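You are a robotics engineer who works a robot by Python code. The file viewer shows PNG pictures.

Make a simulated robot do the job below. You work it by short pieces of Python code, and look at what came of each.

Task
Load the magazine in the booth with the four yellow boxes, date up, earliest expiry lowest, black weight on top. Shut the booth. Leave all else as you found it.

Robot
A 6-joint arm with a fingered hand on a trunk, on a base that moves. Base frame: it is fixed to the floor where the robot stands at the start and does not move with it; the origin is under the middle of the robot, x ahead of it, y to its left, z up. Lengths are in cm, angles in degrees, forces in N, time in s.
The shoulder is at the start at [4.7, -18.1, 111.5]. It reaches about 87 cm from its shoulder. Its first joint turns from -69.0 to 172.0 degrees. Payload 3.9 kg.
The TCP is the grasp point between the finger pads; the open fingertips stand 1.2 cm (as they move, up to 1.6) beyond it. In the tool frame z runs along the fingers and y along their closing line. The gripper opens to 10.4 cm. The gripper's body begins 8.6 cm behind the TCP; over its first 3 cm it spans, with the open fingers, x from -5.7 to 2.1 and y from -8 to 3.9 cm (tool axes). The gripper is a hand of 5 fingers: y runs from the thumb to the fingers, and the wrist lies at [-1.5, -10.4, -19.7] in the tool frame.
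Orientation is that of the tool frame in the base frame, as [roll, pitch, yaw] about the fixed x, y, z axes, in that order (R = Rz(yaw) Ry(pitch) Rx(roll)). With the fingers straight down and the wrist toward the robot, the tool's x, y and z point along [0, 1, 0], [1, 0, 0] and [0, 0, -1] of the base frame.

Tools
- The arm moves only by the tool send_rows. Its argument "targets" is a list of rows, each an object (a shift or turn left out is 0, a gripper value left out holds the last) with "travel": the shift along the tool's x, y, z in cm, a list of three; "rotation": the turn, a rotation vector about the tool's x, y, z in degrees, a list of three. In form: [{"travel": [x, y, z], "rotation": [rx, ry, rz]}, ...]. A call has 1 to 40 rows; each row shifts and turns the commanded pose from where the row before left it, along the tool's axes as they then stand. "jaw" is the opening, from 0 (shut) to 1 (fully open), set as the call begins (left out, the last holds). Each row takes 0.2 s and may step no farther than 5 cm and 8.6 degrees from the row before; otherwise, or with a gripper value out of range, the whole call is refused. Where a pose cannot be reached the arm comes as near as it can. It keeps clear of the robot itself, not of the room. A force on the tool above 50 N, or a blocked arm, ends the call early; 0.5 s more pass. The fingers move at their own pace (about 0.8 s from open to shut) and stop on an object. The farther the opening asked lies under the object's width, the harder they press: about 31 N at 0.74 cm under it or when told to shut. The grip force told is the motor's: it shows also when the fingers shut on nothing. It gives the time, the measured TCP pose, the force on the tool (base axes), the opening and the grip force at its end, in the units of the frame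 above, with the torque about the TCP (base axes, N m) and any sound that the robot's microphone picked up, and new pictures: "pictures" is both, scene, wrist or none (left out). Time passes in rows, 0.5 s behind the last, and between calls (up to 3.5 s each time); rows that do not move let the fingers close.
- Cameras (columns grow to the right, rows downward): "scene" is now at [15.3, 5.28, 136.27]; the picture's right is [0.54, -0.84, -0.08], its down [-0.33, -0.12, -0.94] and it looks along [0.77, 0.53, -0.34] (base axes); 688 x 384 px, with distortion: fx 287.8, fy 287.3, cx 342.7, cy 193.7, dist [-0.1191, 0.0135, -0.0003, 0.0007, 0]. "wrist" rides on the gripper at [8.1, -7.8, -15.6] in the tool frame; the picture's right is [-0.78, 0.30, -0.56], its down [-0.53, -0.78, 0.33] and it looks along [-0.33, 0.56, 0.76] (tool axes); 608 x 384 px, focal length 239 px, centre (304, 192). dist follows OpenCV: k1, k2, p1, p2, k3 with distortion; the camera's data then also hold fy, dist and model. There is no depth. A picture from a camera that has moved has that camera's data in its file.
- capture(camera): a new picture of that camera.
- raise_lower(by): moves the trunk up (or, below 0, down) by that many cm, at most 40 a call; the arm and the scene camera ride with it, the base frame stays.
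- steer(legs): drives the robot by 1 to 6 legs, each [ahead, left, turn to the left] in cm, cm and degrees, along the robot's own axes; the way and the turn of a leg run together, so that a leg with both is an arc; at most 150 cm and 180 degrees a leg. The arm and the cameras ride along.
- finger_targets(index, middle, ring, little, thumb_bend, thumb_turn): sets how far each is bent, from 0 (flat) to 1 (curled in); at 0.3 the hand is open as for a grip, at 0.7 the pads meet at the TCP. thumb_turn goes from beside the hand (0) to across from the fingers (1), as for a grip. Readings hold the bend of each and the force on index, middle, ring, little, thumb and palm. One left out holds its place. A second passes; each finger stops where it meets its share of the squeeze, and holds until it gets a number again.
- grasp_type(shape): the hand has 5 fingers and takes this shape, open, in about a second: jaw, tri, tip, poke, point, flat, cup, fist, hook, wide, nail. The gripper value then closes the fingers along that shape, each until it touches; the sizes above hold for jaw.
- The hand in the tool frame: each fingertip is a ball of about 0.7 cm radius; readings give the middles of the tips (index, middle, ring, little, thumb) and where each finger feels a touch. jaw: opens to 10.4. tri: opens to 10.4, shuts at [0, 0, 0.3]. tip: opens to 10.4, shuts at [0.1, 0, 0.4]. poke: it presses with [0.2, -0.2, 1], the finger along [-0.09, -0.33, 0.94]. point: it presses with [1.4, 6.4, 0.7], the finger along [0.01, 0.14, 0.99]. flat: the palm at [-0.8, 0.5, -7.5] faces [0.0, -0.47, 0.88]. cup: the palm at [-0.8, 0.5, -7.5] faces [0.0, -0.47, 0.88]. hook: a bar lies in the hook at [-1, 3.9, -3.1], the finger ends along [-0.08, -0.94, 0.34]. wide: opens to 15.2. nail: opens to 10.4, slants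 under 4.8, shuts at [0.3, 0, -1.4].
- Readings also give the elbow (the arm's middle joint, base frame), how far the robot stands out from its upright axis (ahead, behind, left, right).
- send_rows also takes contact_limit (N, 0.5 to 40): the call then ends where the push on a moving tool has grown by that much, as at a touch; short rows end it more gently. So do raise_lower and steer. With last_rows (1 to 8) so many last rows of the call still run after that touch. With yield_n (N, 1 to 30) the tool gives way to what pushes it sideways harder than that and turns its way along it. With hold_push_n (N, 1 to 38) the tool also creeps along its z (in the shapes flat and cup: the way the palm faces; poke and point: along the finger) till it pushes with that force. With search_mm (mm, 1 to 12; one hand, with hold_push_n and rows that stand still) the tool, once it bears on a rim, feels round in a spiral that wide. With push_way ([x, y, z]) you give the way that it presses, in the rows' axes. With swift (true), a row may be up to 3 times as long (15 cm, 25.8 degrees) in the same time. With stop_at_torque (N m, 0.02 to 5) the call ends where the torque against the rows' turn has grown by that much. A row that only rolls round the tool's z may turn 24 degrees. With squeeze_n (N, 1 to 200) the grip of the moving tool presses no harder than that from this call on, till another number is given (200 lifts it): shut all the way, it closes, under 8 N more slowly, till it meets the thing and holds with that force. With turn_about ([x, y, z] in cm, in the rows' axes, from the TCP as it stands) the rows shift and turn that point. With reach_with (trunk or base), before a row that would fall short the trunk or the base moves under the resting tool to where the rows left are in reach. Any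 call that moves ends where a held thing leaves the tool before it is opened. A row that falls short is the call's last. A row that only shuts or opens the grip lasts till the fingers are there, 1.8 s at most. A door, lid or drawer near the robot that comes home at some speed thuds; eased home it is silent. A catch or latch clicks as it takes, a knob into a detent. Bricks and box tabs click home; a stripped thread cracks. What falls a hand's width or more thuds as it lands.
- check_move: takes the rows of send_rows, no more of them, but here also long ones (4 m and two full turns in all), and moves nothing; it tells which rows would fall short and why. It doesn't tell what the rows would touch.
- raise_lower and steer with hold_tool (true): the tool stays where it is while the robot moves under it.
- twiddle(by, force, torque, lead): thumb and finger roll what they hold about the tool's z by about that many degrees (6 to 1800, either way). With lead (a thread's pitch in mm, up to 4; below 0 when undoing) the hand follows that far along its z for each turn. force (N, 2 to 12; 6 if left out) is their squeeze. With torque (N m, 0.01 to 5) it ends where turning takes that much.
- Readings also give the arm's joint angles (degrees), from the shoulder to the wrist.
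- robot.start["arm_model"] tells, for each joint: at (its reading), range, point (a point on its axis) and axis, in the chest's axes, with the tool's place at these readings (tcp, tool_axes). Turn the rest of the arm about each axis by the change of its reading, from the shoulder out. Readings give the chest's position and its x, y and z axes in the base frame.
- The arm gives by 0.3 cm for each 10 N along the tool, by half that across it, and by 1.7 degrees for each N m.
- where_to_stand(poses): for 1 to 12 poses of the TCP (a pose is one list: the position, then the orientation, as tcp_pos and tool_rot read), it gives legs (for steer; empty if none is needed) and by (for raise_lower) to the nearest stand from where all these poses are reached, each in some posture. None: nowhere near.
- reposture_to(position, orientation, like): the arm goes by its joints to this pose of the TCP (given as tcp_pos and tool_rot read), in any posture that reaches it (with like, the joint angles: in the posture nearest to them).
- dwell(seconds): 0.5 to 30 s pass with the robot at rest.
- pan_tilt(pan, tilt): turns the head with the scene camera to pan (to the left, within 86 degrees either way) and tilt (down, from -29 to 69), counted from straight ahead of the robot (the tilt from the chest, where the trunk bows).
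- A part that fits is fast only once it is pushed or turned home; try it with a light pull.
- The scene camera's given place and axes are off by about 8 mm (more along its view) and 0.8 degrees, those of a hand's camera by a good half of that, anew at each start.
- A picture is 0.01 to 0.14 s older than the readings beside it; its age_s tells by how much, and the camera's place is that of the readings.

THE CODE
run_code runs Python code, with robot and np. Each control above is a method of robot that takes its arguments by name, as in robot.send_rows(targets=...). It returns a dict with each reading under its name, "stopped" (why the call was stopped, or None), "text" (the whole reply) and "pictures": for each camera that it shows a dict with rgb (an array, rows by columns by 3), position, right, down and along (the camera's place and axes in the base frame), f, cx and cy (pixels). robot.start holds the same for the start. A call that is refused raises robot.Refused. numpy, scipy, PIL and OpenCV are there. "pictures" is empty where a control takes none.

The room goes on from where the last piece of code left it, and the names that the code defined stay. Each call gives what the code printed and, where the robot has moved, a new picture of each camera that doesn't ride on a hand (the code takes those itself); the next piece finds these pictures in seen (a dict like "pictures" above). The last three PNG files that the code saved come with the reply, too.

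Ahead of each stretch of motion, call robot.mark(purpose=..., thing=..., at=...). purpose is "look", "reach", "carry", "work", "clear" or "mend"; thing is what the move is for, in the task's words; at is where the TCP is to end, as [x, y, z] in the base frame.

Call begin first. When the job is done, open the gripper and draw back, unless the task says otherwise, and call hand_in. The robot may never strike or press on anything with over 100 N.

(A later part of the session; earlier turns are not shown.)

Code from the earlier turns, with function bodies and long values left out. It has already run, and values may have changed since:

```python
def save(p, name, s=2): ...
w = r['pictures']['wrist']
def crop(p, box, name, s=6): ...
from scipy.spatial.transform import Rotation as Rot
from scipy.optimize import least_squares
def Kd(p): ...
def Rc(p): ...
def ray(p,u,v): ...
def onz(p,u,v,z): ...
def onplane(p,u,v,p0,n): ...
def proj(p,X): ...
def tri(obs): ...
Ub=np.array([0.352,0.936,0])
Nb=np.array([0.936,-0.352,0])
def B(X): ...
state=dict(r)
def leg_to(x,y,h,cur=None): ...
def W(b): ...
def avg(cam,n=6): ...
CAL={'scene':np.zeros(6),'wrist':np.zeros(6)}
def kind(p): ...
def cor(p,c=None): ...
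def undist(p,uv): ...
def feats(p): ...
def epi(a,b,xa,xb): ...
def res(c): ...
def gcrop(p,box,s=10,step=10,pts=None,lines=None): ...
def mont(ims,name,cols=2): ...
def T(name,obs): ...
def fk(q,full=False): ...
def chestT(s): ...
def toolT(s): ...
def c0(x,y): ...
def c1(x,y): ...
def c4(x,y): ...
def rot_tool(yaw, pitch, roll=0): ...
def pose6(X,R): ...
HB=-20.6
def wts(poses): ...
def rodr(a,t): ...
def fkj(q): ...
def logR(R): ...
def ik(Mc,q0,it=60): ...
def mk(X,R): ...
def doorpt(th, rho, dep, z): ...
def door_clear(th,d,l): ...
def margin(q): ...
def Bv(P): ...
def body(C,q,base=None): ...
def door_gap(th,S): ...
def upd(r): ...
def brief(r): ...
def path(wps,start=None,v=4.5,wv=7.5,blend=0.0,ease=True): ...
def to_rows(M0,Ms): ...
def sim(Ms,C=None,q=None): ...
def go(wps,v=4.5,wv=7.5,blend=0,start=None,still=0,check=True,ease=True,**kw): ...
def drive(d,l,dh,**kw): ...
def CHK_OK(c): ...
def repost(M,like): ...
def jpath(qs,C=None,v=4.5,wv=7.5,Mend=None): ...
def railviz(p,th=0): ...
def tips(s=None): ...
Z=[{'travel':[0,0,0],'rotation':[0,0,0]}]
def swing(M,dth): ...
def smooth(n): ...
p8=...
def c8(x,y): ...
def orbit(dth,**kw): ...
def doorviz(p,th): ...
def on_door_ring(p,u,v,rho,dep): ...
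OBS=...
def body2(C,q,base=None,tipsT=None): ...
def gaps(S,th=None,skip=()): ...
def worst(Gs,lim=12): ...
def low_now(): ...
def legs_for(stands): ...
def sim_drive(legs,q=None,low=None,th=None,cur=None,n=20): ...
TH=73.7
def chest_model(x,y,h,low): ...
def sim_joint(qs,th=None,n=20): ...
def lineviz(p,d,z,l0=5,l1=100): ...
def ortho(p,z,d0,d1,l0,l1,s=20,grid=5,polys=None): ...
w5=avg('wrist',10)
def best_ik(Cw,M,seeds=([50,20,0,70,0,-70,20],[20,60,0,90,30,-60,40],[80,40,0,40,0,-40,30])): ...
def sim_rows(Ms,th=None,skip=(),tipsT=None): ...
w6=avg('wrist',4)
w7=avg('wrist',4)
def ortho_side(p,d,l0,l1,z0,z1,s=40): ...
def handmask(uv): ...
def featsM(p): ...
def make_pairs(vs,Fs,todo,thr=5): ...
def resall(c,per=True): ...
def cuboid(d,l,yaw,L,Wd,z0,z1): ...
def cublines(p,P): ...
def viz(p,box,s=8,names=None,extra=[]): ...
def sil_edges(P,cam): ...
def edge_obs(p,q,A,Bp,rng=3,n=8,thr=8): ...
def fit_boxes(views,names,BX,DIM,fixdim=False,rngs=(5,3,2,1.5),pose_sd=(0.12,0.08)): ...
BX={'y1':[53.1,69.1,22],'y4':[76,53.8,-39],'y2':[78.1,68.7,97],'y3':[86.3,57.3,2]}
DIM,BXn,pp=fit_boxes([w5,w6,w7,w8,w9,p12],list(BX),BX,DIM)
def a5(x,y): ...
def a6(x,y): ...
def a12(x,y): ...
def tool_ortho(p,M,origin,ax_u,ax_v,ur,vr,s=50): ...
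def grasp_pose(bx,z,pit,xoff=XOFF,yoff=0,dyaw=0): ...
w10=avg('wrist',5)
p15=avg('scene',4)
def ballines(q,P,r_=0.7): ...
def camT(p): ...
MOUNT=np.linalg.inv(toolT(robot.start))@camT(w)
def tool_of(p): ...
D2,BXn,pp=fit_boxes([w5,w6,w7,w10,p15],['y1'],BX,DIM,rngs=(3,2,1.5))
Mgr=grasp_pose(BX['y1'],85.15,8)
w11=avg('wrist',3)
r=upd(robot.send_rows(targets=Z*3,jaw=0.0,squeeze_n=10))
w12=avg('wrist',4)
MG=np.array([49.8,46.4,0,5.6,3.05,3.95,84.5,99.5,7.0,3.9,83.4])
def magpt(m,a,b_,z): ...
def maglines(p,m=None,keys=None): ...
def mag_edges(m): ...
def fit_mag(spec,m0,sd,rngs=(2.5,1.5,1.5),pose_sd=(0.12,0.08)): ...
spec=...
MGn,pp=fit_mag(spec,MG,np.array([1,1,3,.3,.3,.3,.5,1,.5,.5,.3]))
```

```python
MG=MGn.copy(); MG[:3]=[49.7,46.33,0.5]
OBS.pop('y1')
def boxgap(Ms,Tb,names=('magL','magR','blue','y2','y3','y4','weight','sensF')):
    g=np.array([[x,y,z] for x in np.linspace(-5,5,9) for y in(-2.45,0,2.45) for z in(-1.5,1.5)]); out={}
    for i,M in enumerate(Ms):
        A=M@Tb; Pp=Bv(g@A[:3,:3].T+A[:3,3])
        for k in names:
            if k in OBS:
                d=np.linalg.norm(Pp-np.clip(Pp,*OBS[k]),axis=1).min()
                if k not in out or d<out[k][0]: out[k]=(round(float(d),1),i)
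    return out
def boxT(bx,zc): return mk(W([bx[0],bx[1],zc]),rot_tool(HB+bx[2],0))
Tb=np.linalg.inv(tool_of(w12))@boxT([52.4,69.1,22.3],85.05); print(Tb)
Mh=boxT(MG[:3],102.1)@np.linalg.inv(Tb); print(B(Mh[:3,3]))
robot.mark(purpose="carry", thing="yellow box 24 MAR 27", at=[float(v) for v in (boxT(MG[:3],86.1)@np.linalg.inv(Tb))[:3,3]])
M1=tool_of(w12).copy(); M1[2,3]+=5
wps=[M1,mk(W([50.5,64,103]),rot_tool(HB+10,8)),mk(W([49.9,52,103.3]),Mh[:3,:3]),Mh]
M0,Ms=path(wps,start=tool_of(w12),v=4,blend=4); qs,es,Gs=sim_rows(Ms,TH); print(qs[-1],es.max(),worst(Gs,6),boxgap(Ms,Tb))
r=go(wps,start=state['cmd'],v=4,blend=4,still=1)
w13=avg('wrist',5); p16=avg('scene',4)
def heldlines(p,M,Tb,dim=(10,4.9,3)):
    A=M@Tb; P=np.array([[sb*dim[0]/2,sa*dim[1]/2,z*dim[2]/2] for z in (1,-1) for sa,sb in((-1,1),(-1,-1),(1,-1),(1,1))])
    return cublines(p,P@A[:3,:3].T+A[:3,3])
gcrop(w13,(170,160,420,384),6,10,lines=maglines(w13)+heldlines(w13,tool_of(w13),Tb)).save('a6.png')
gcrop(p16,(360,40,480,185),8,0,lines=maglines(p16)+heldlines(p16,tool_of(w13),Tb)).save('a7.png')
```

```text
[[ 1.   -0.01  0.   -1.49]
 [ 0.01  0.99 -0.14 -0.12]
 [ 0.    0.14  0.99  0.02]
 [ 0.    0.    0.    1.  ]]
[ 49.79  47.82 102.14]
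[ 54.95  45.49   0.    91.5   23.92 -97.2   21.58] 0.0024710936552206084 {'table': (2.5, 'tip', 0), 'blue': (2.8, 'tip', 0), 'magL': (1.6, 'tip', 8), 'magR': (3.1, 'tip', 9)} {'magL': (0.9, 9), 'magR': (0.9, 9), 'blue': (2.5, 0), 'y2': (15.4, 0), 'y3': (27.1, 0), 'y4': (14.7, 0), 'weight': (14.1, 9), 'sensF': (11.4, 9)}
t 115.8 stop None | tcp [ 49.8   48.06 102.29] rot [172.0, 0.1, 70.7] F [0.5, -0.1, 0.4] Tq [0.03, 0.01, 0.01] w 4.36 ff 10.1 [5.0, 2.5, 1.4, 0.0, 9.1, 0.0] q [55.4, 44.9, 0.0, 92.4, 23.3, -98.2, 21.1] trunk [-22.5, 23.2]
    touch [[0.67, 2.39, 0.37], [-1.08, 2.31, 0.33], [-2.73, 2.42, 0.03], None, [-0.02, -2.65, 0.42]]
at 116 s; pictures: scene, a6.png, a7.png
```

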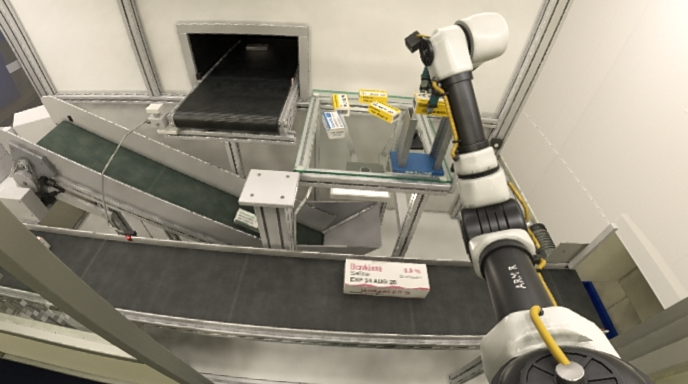

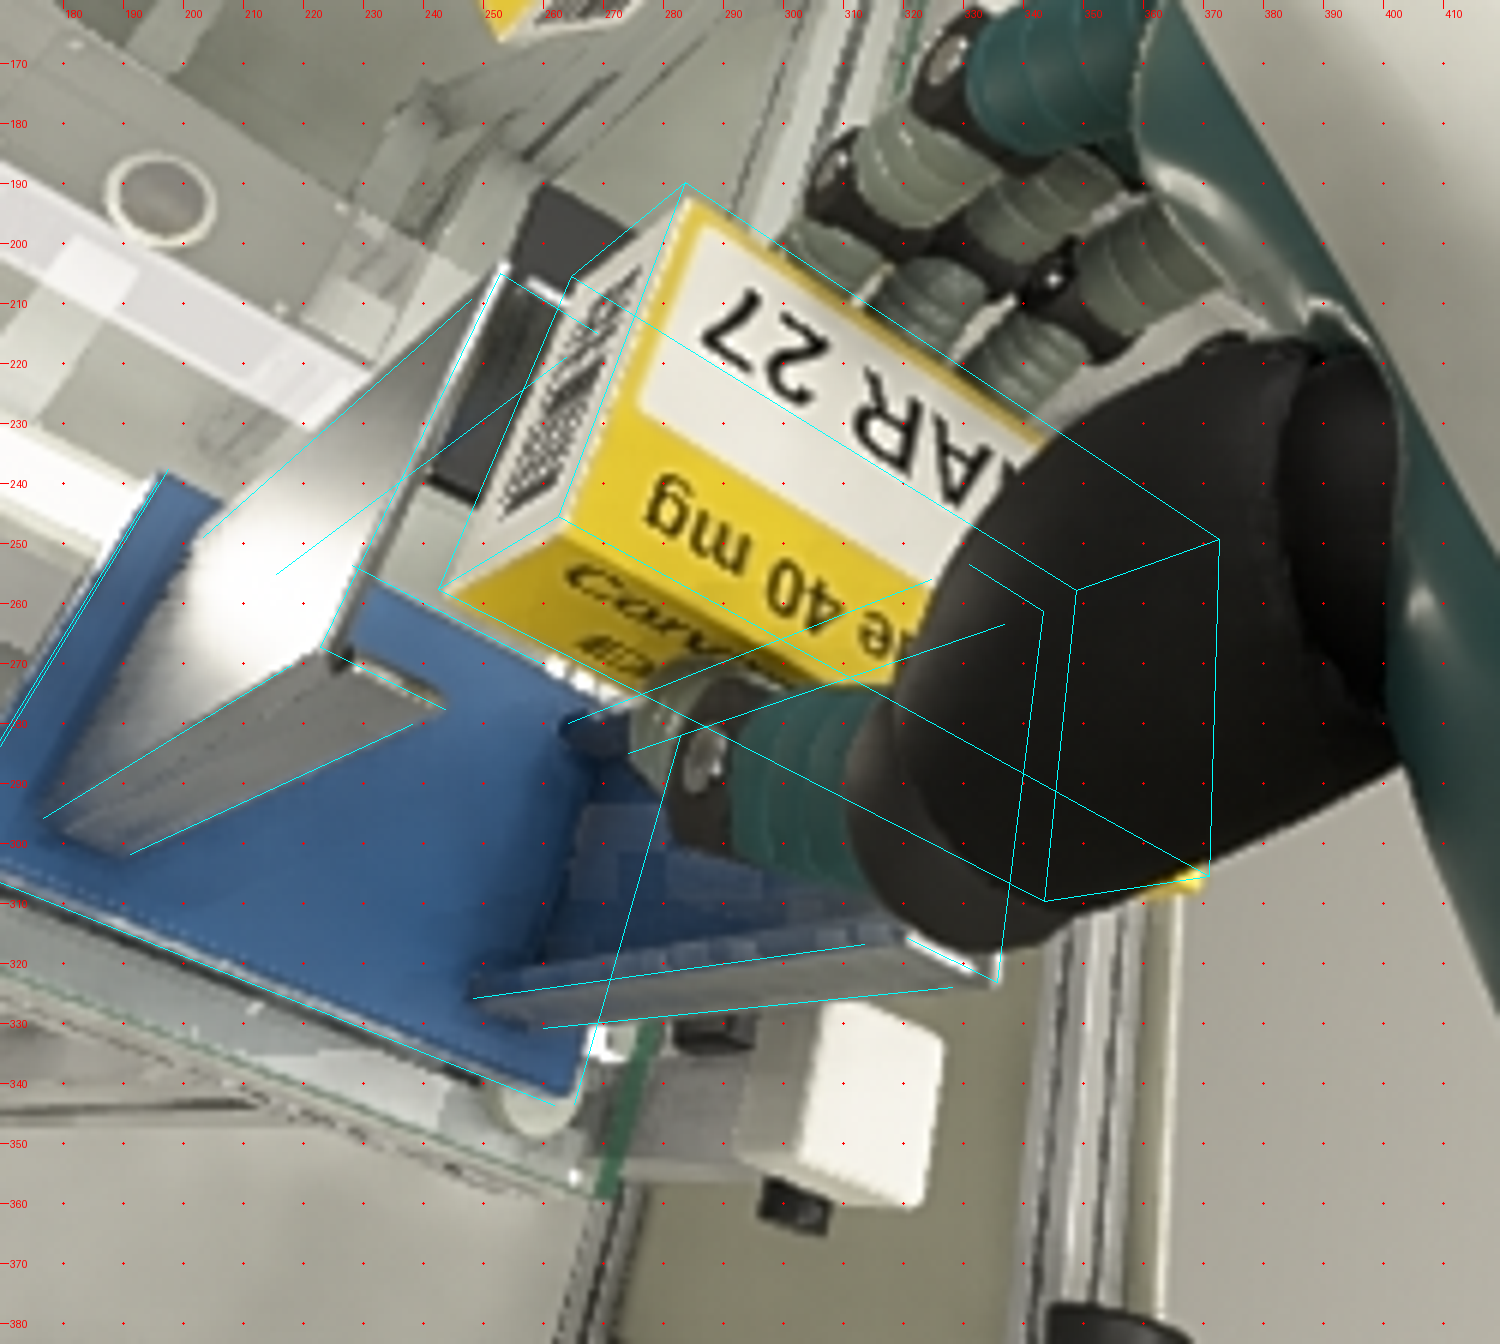

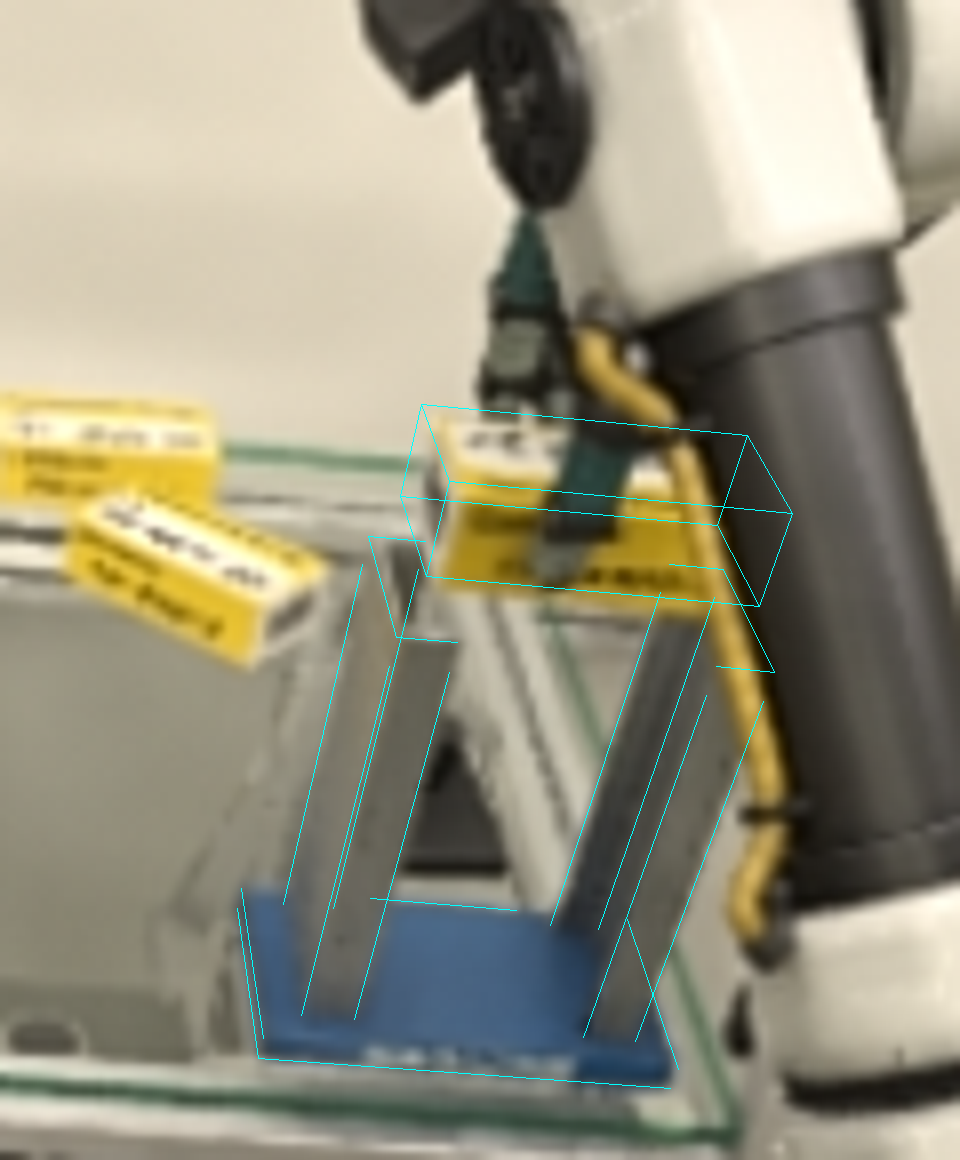

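```python
def boxP(dim=(10,4.9,3)): return np.array([[sb*dim[0]/2,sa*dim[1]/2,z*dim[2]/2] for z in (1,-1) for sa,sb in((-1,1),(-1,-1),(1,-1),(1,1))])
def pert(Tb,x): return Tb@mk(x[:3],Rot.from_rotvec(np.radians(x[3:6])).as_matrix())
def fit_held(p,Tb0,ymid=None,rngs=(4,2.5,1.5),ps=None,Mtool=None):
    Mt=tool_of(p) if Mtool is None else Mtool; q=cor(p); P0=boxP(); x=np.zeros(6)
    pv=dict(p); pv['nomask']=True
    sub={(4,7):(0,1),(0,3):(0,1),(3,7):(0,1),(0,4):(0,1),(7,6):(0,0.55),(0,1):(0,0.26),(4,5):(0,0.3)}
    def segs(x):
        A=Mt@pert(Tb0,x); P=P0@A[:3,:3].T+A[:3,3]
        return {e:(P[e[0]],P[e[0]]+(P[e[1]]-P[e[0]])*t[1]) for e,t in sub.items()}
    for rng in rngs:
        S=segs(x); obs=[]
        for e in S:
            o_=edge_obs(pv,q,*S[e],rng,n=8)
            if o_: obs.append((e,np.array([a[0] for a in o_]),np.array([a[1] for a in o_]),np.array([a[2] for a in o_])))
        def f(x):
            S=segs(x); R_=[((proj(q,S[e][0]+np.outer(t,S[e][1]-S[e][0]))-uv)*nn).sum(1)/0.7 for e,t,uv,nn in obs]
            ex=[x[:3]/0.7,x[3:]/2]
            return np.concatenate(R_+ex)
        s_=least_squares(f,x,loss='cauchy'); x=s_.x
    print('held fit',x,np.median(abs(s_.fun))*.7); return pert(Tb0,x)
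def k13(x,y): return np.array([170+x/6-.5,160+y/6-.5])
picks={7:k13(689,196),4:k13(563,535),0:k13(444,592),3:k13(571,287),5:k13(1203,885)}
Mt=tool_of(w13)
def f(x):
    A=Mt@pert(Tb,x); uv=proj(cor(w13),boxP()@A[:3,:3].T+A[:3,3]); return np.r_[np.ravel([uv[k]-v for k,v in picks.items()])/0.7,x[:3]/1,x[3:]/3]
s_=least_squares(f,np.zeros(6)); print(s_.x,s_.fun[:10]*.7)
Tb1=fit_held(w13,pert(Tb,s_.x)); print(Tb1)
def show_box(M,Tb):
    A=M@Tb; Rb=rot_tool(HB,0).T@A[:3,:3]; print('box at',B(A[:3,3]),'rot about (long,short,down)',np.degrees(logR(Rb)))
show_box(Mt,Tb1); show_box(Mt,pert(Tb,s_.x)); print(B(Mt[:3,3]),B(state['cmd'][:3,3]))
MG2,pp=fit_mag([(w13,['oBL','iFL','oFR','bF','bLb','tL','oFL']),(w5,['oBL','iFL','iBR','oFR','bB','bF','bLb','tL']),(w6,['oBL','iFL','bB','bLb','tL','oFL']),(p16,['iFL','iBR','bB','bF'])],MG,np.array([1,1,3,.3,.3,.3,.5,1,.5,.5,.3])); print(pp)
gcrop(w13,(205,180,355,335),9,10,lines=maglines(w13,MG2)+heldlines(w13,Mt,Tb1)).save('a6.png')
```

```text
[-0.15 -0.    0.21 -0.63  0.51 -0.15] [-0.01 -0.09 -0.06 -0.52 -0.25  1.06  0.65 -0.31 -0.24 -0.14]
held fit [ 0.18 -0.48 -0.5   2.04  0.48  1.35] 0.22409647309007005
[[ 1.   -0.03  0.02 -1.46]
 [ 0.03  0.99 -0.16 -0.56]
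 [-0.01  0.16  0.99 -0.33]
 [ 0.    0.    0.    1.  ]]
box at [ 49.25  46.5  102.6 ] rot about (long,short,down) [1.33 0.81 0.24]
box at [ 49.74  46.33 102.1 ] rot about (long,short,down) [-0.71  0.34 -1.09]
[ 49.82  47.97 102.35] [ 49.79  47.82 102.14]
[49.75 46.35  0.4   5.74  3.17  3.92 84.49 99.2   7.11  4.2  83.84] 0.1224191410004688
[[-0.01  0.02 -0.02  0.    0.01  0.01]
 [-0.01  0.3  -0.    0.    0.01 -0.  ]
 [ 0.01 -0.02  0.01 -0.01 -0.13 -0.  ]
 [ 0.04 -0.11 -0.01 -0.   -0.01  0.  ]]
at 116 s; pictures: a6.png
```

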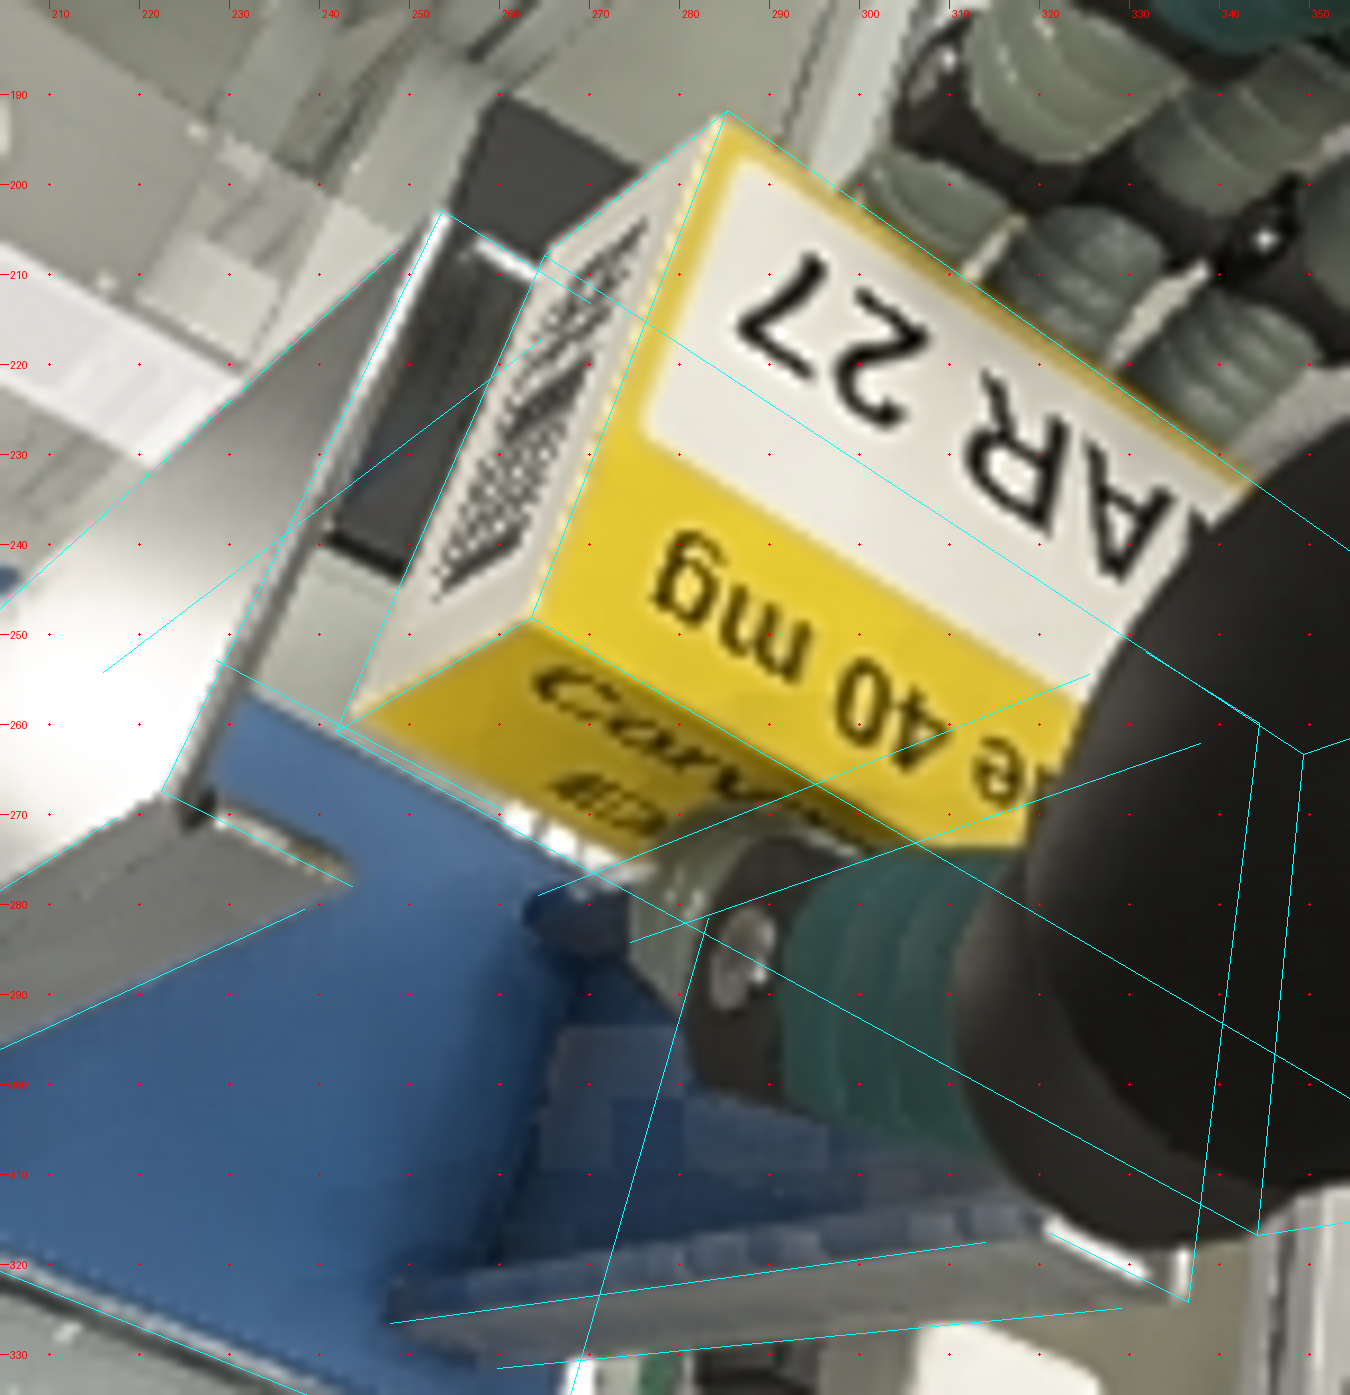

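```python
MG=MG2.copy(); Tb=pert(Tb,s_.x)
def shift(M,dd=0,dl=0,dz=0): N=M.copy(); N[:3,3]+=Nb*dd+Ub*dl+np.array([0,0,dz]); return N
def rel(dd=0,dl=0,dz=0,v=1.0,**kw):
    M0=toolT(state); return go([shift(M0,dd,dl,dz)],start=M0,v=v,ease=False,**kw)
r=rel(dz=-7.5,v=0.5,contact_limit=2.5)
w14=avg('wrist',4); p17=avg('scene',3); Mt=tool_of(w14); show_box(Mt,Tb)
gcrop(w14,(190,120,440,384),5,10,lines=maglines(w14)+heldlines(w14,Mt,Tb)).save('a6.png')
gcrop(p17,(360,40,480,185),8,0).save('a7.png')
```

```text
t 117.5 stop stopped in row 6: the force on the tool changed by as much as was asked; the commanded pose now lies on the row's line, as far along as the tool got | tcp [ 49.66  48.07 100.26] rot [172.0, 0.2, 71.0] F [0.9, 2.1, 0.8] Tq [-0.01, 0.01, 0.0] w 4.32 ff 10.2 [5.1, 2.5, 1.4, 0.3, 9.6, 0.1] q [51.5, 46.0, 0.0, 93.4, 24.5, -95.3, 23.0] trunk [-22.4, 23.3]
    touch [[0.66, 2.25, 0.4], [-1.11, 2.31, 0.24], [-2.66, 2.35, 0.04], None, [0.15, -2.72, 0.39]]
box at [49.69 46.47 99.95] rot about (long,short,down) [-0.67  0.28 -1.2 ]
at 118 s; pictures: scene, a6.png, a7.png
```

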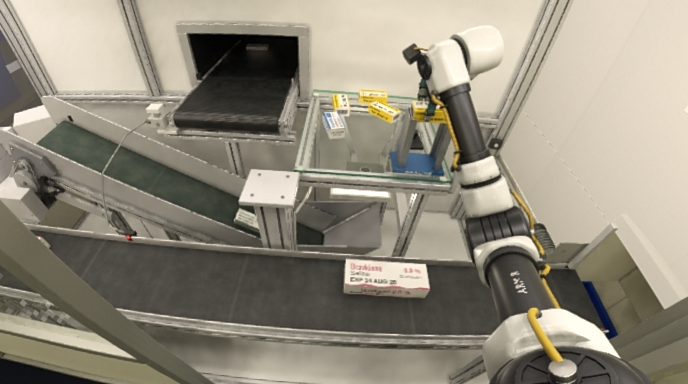

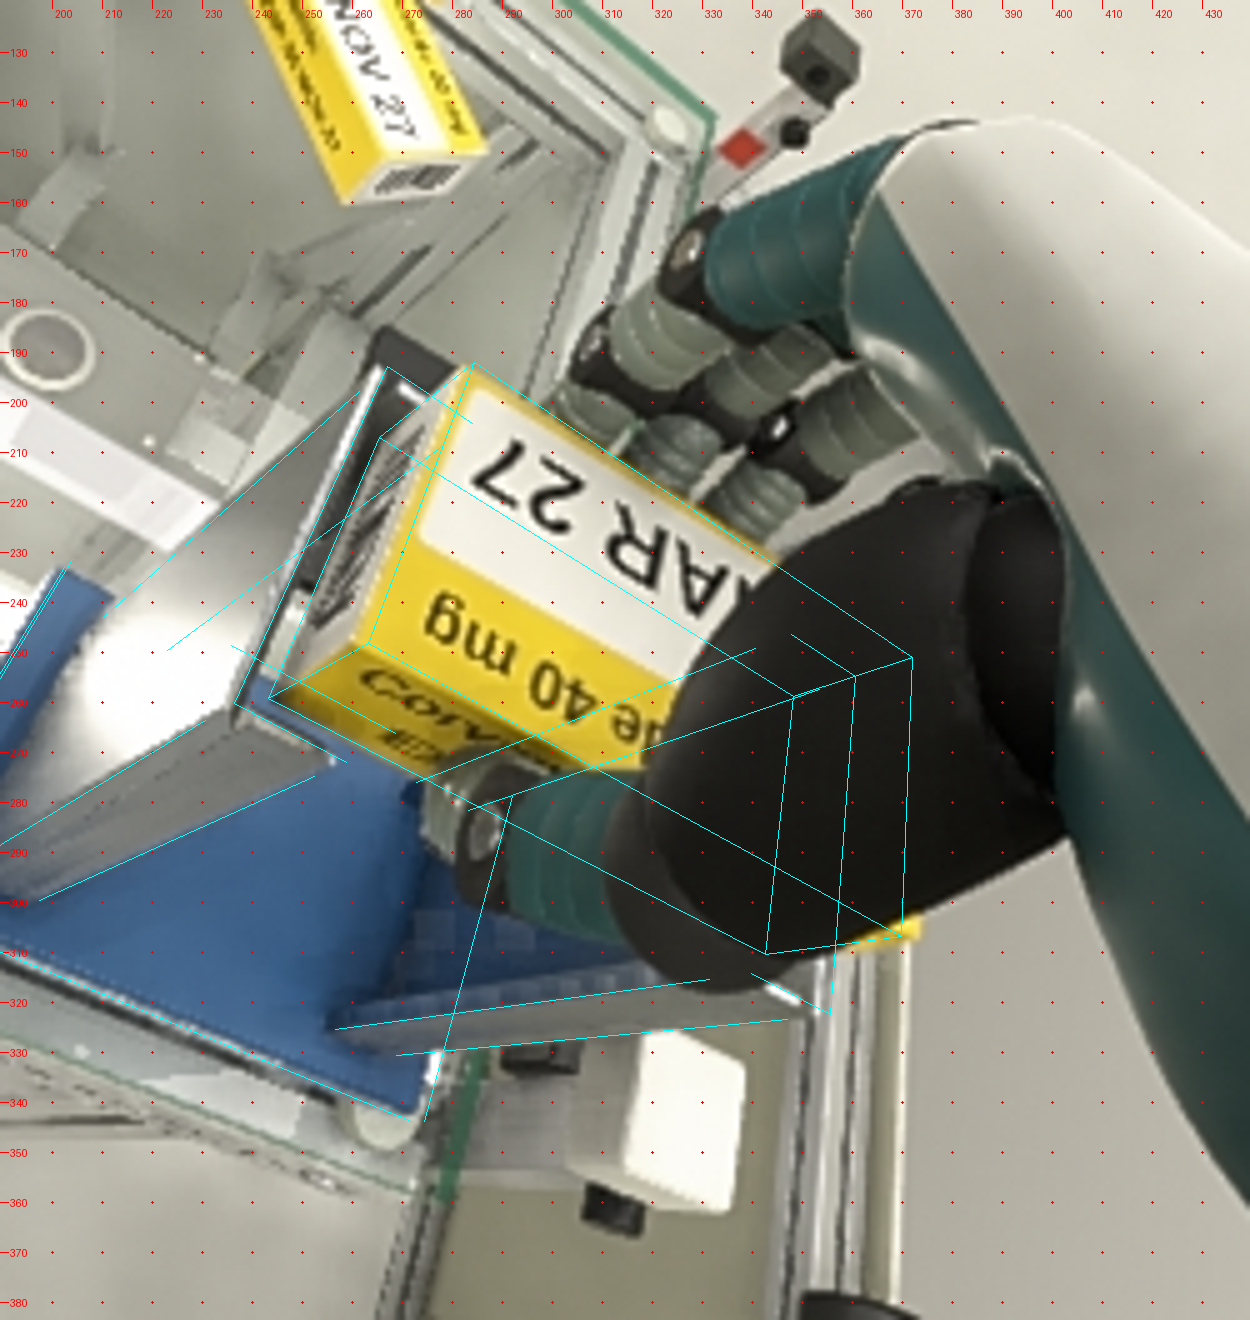

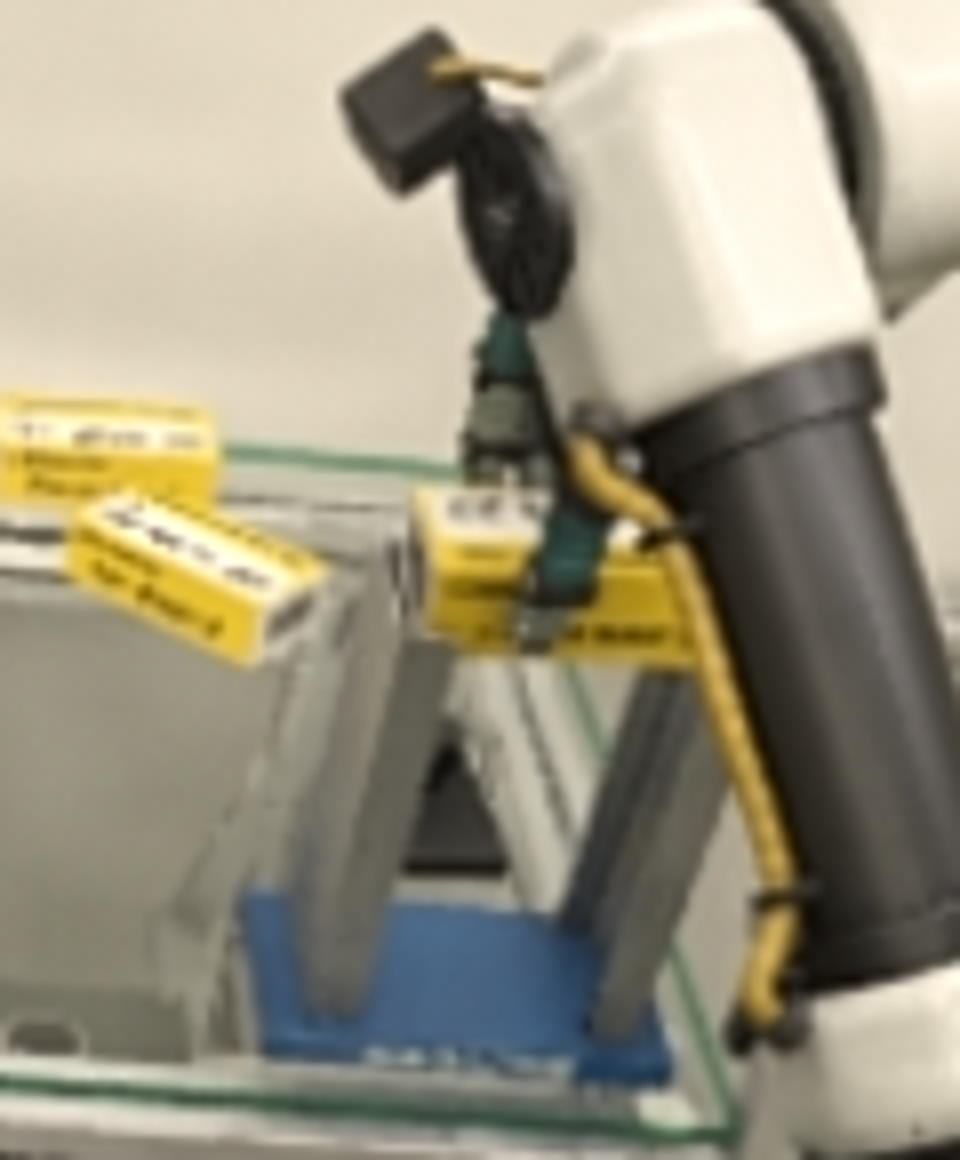

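```python
M0=toolT(state)
r=go([shift(M0,0,0.28,-0.3),shift(M0,0,0.28,-14.5)],start=M0,v=0.5,ease=False,contact_limit=3)
def Fb(r): F=np.array(r.get('mean force',r['contact_force'])); return np.array([F@Nb,F@Ub,F[2]])
print(Fb(r))
w15=avg('wrist',4); p18=avg('scene',3); Mt=tool_of(w15); show_box(Mt,Tb)
gcrop(w15,(190,100,500,384),4,10,lines=maglines(w15)+heldlines(w15,Mt,Tb)).save('a6.png')
gcrop(p18,(360,40,480,185),8,0).save('a7.png')
```

```text
t 124.0 stop stopped in row 30: the force on the tool changed by as much as was asked; the commanded pose now lies on the row's line, as far along as the tool got | tcp [49.74 48.24 86.87] rot [171.8, -0.2, 70.8] F [-0.3, 0.2, 0.0] Tq [0.13, -0.06, -0.02] w 4.24 ff 9.9 [5.1, 2.6, 1.4, 0.0, 9.9, 0.1] q [31.5, 46.3, 0.0, 93.8, 23.6, -77.0, 31.0] trunk [-22.4, 23.3]
    touch [[0.62, 2.33, 0.34], [-1.09, 2.32, 0.32], [-2.61, 2.34, 0.0], None, [0.02, -2.67, 0.45]]
[-0.35  0.08  0.  ]
box at [49.57 46.52 86.58] rot about (long,short,down) [-0.77  0.86 -1.12]
at 124 s; pictures: scene, a6.png, a7.png
```

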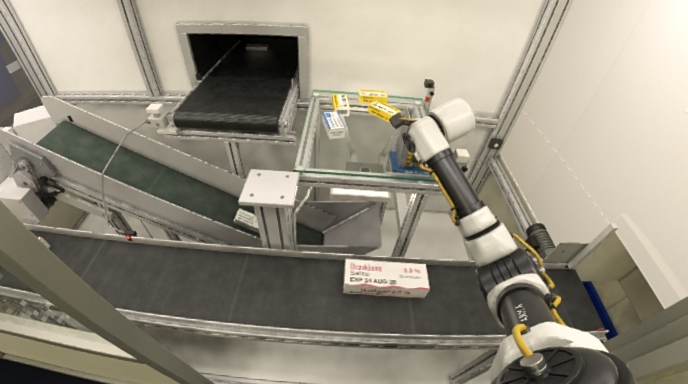

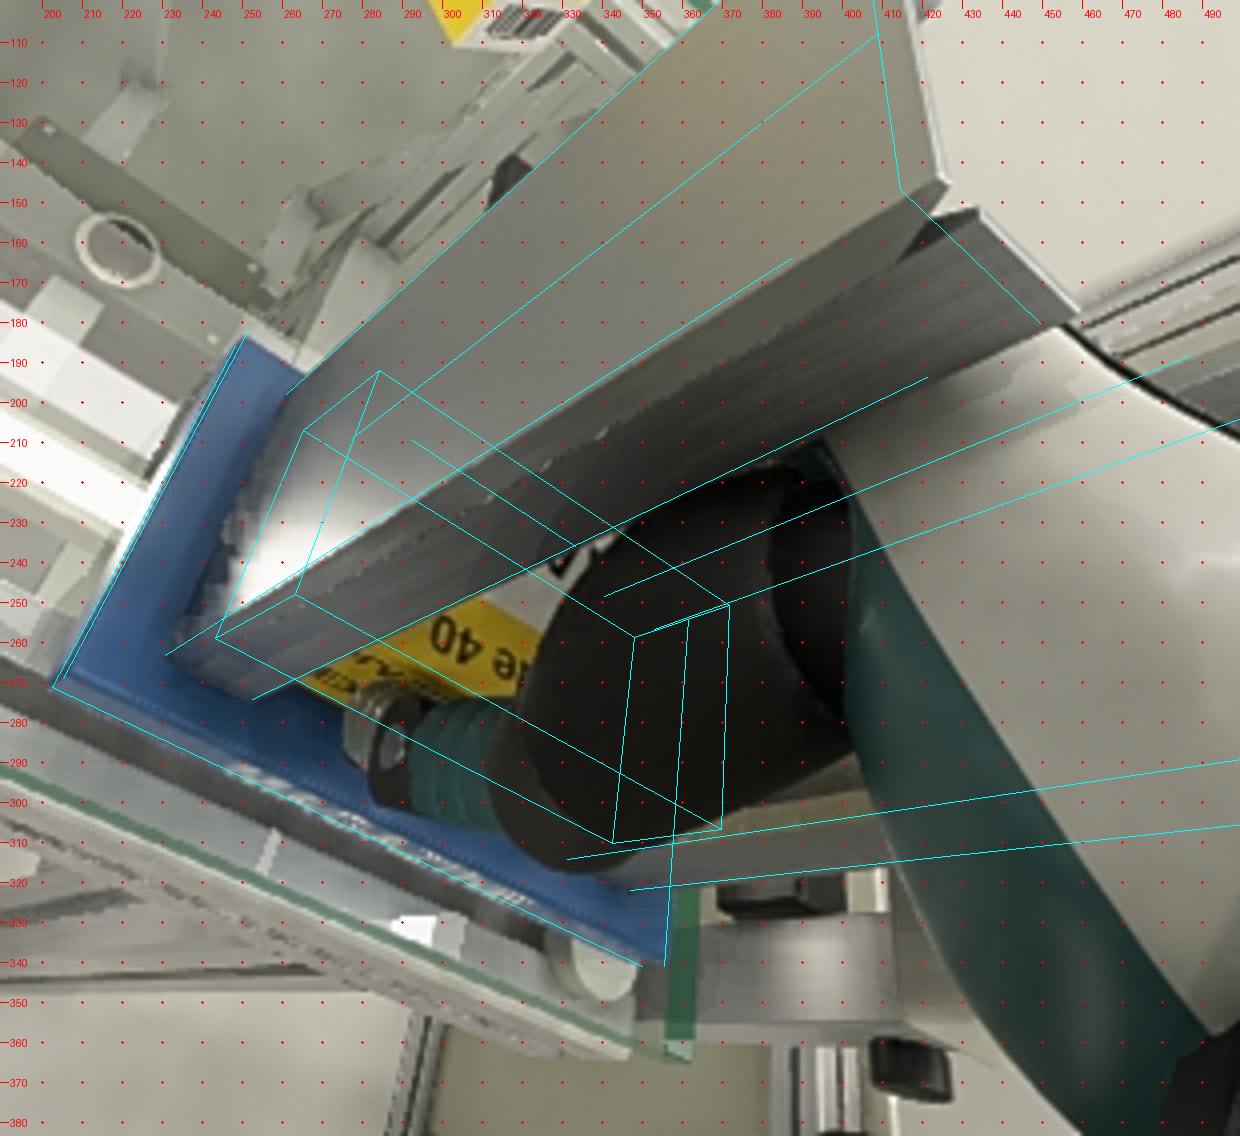

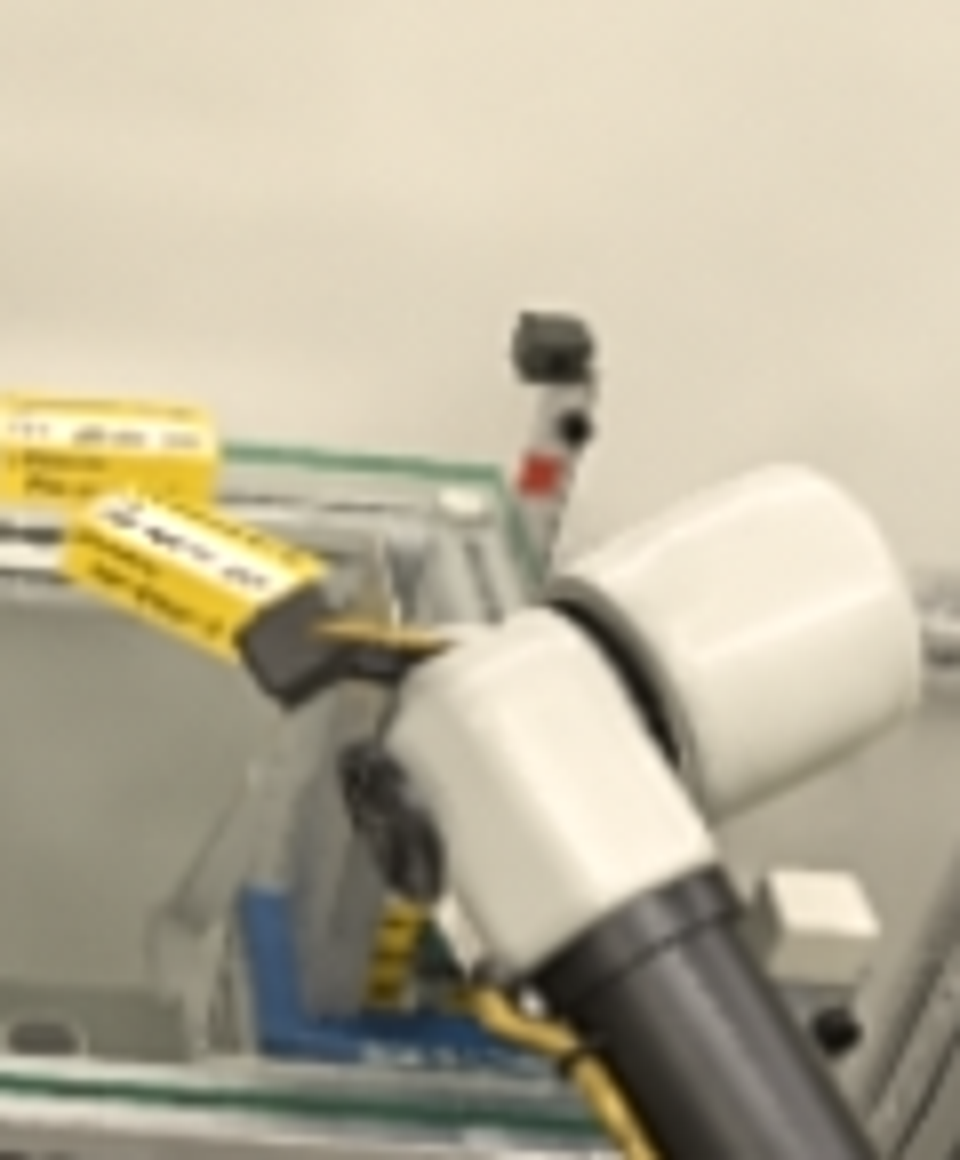

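```python
robot.mark(purpose="clear", thing="yellow box 24 MAR 27", at=[float(v) for v in W([49.7,48.2,102])])
r=upd(robot.send_rows(targets=Z*3,jaw=0.57)); brief(r)
M0=toolT(state)
r=go([shift(M0,0,-0.1,1),shift(M0,0,-0.1,15.3)],start=M0,v=0.5,ease=False,contact_limit=6); print(Fb(r))
w16=avg('wrist',4); p19=avg('scene',3)
def inmag(p,k): return cublines(p,cuboid(*MG[:3],10,4.9,MG[6]+3*k,MG[6]+3*k+3))
gcrop(w16,(100,40,400,384),4,0,lines=inmag(w16,0)).save('a6.png')
gcrop(p19,(360,80,480,185),8,0,lines=inmag(p19,0)).save('a7.png')
```

```text
t 125.7 stop None | tcp [49.72 48.19 86.84] rot [171.9, 0.1, 70.8] F [-0.9, 0.1, 0.1] Tq [-0.01, -0.06, 0.06] w 4.86 ff 3.4 [1.0, 0.5, 1.7, 0.1, 4.5, 0.0] q [31.7, 46.0, 0.0, 93.7, 23.2, -77.2, 30.6] trunk [-22.4, 23.3]
    mean force [-1.05, -0.12, 0.1]
    touch [[0.64, 2.49, 0.3], [-1.08, 2.51, 0.21], [-2.8, 2.48, 0.05], None, [0.02, -2.53, 0.41]]
t 127.2 stop stopped in row 5: the held thing left the tool; the commanded pose is now the measured one | tcp [49.8  48.06 88.5 ] rot [171.9, 0.2, 70.7] F [0.4, 0.2, -0.3] Tq [0.0, 0.02, -0.01] w 5.79 ff 0.1 [0.0, 0.1, 0.1, 0.0, 0.0, 0.0] q [33.2, 47.0, 0.0, 94.5, 24.2, -79.4, 30.4] trunk [-22.4, 23.3]
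[ 0.3   0.33 -0.3 ]
at 127 s; pictures: scene, a6.png, a7.png
```

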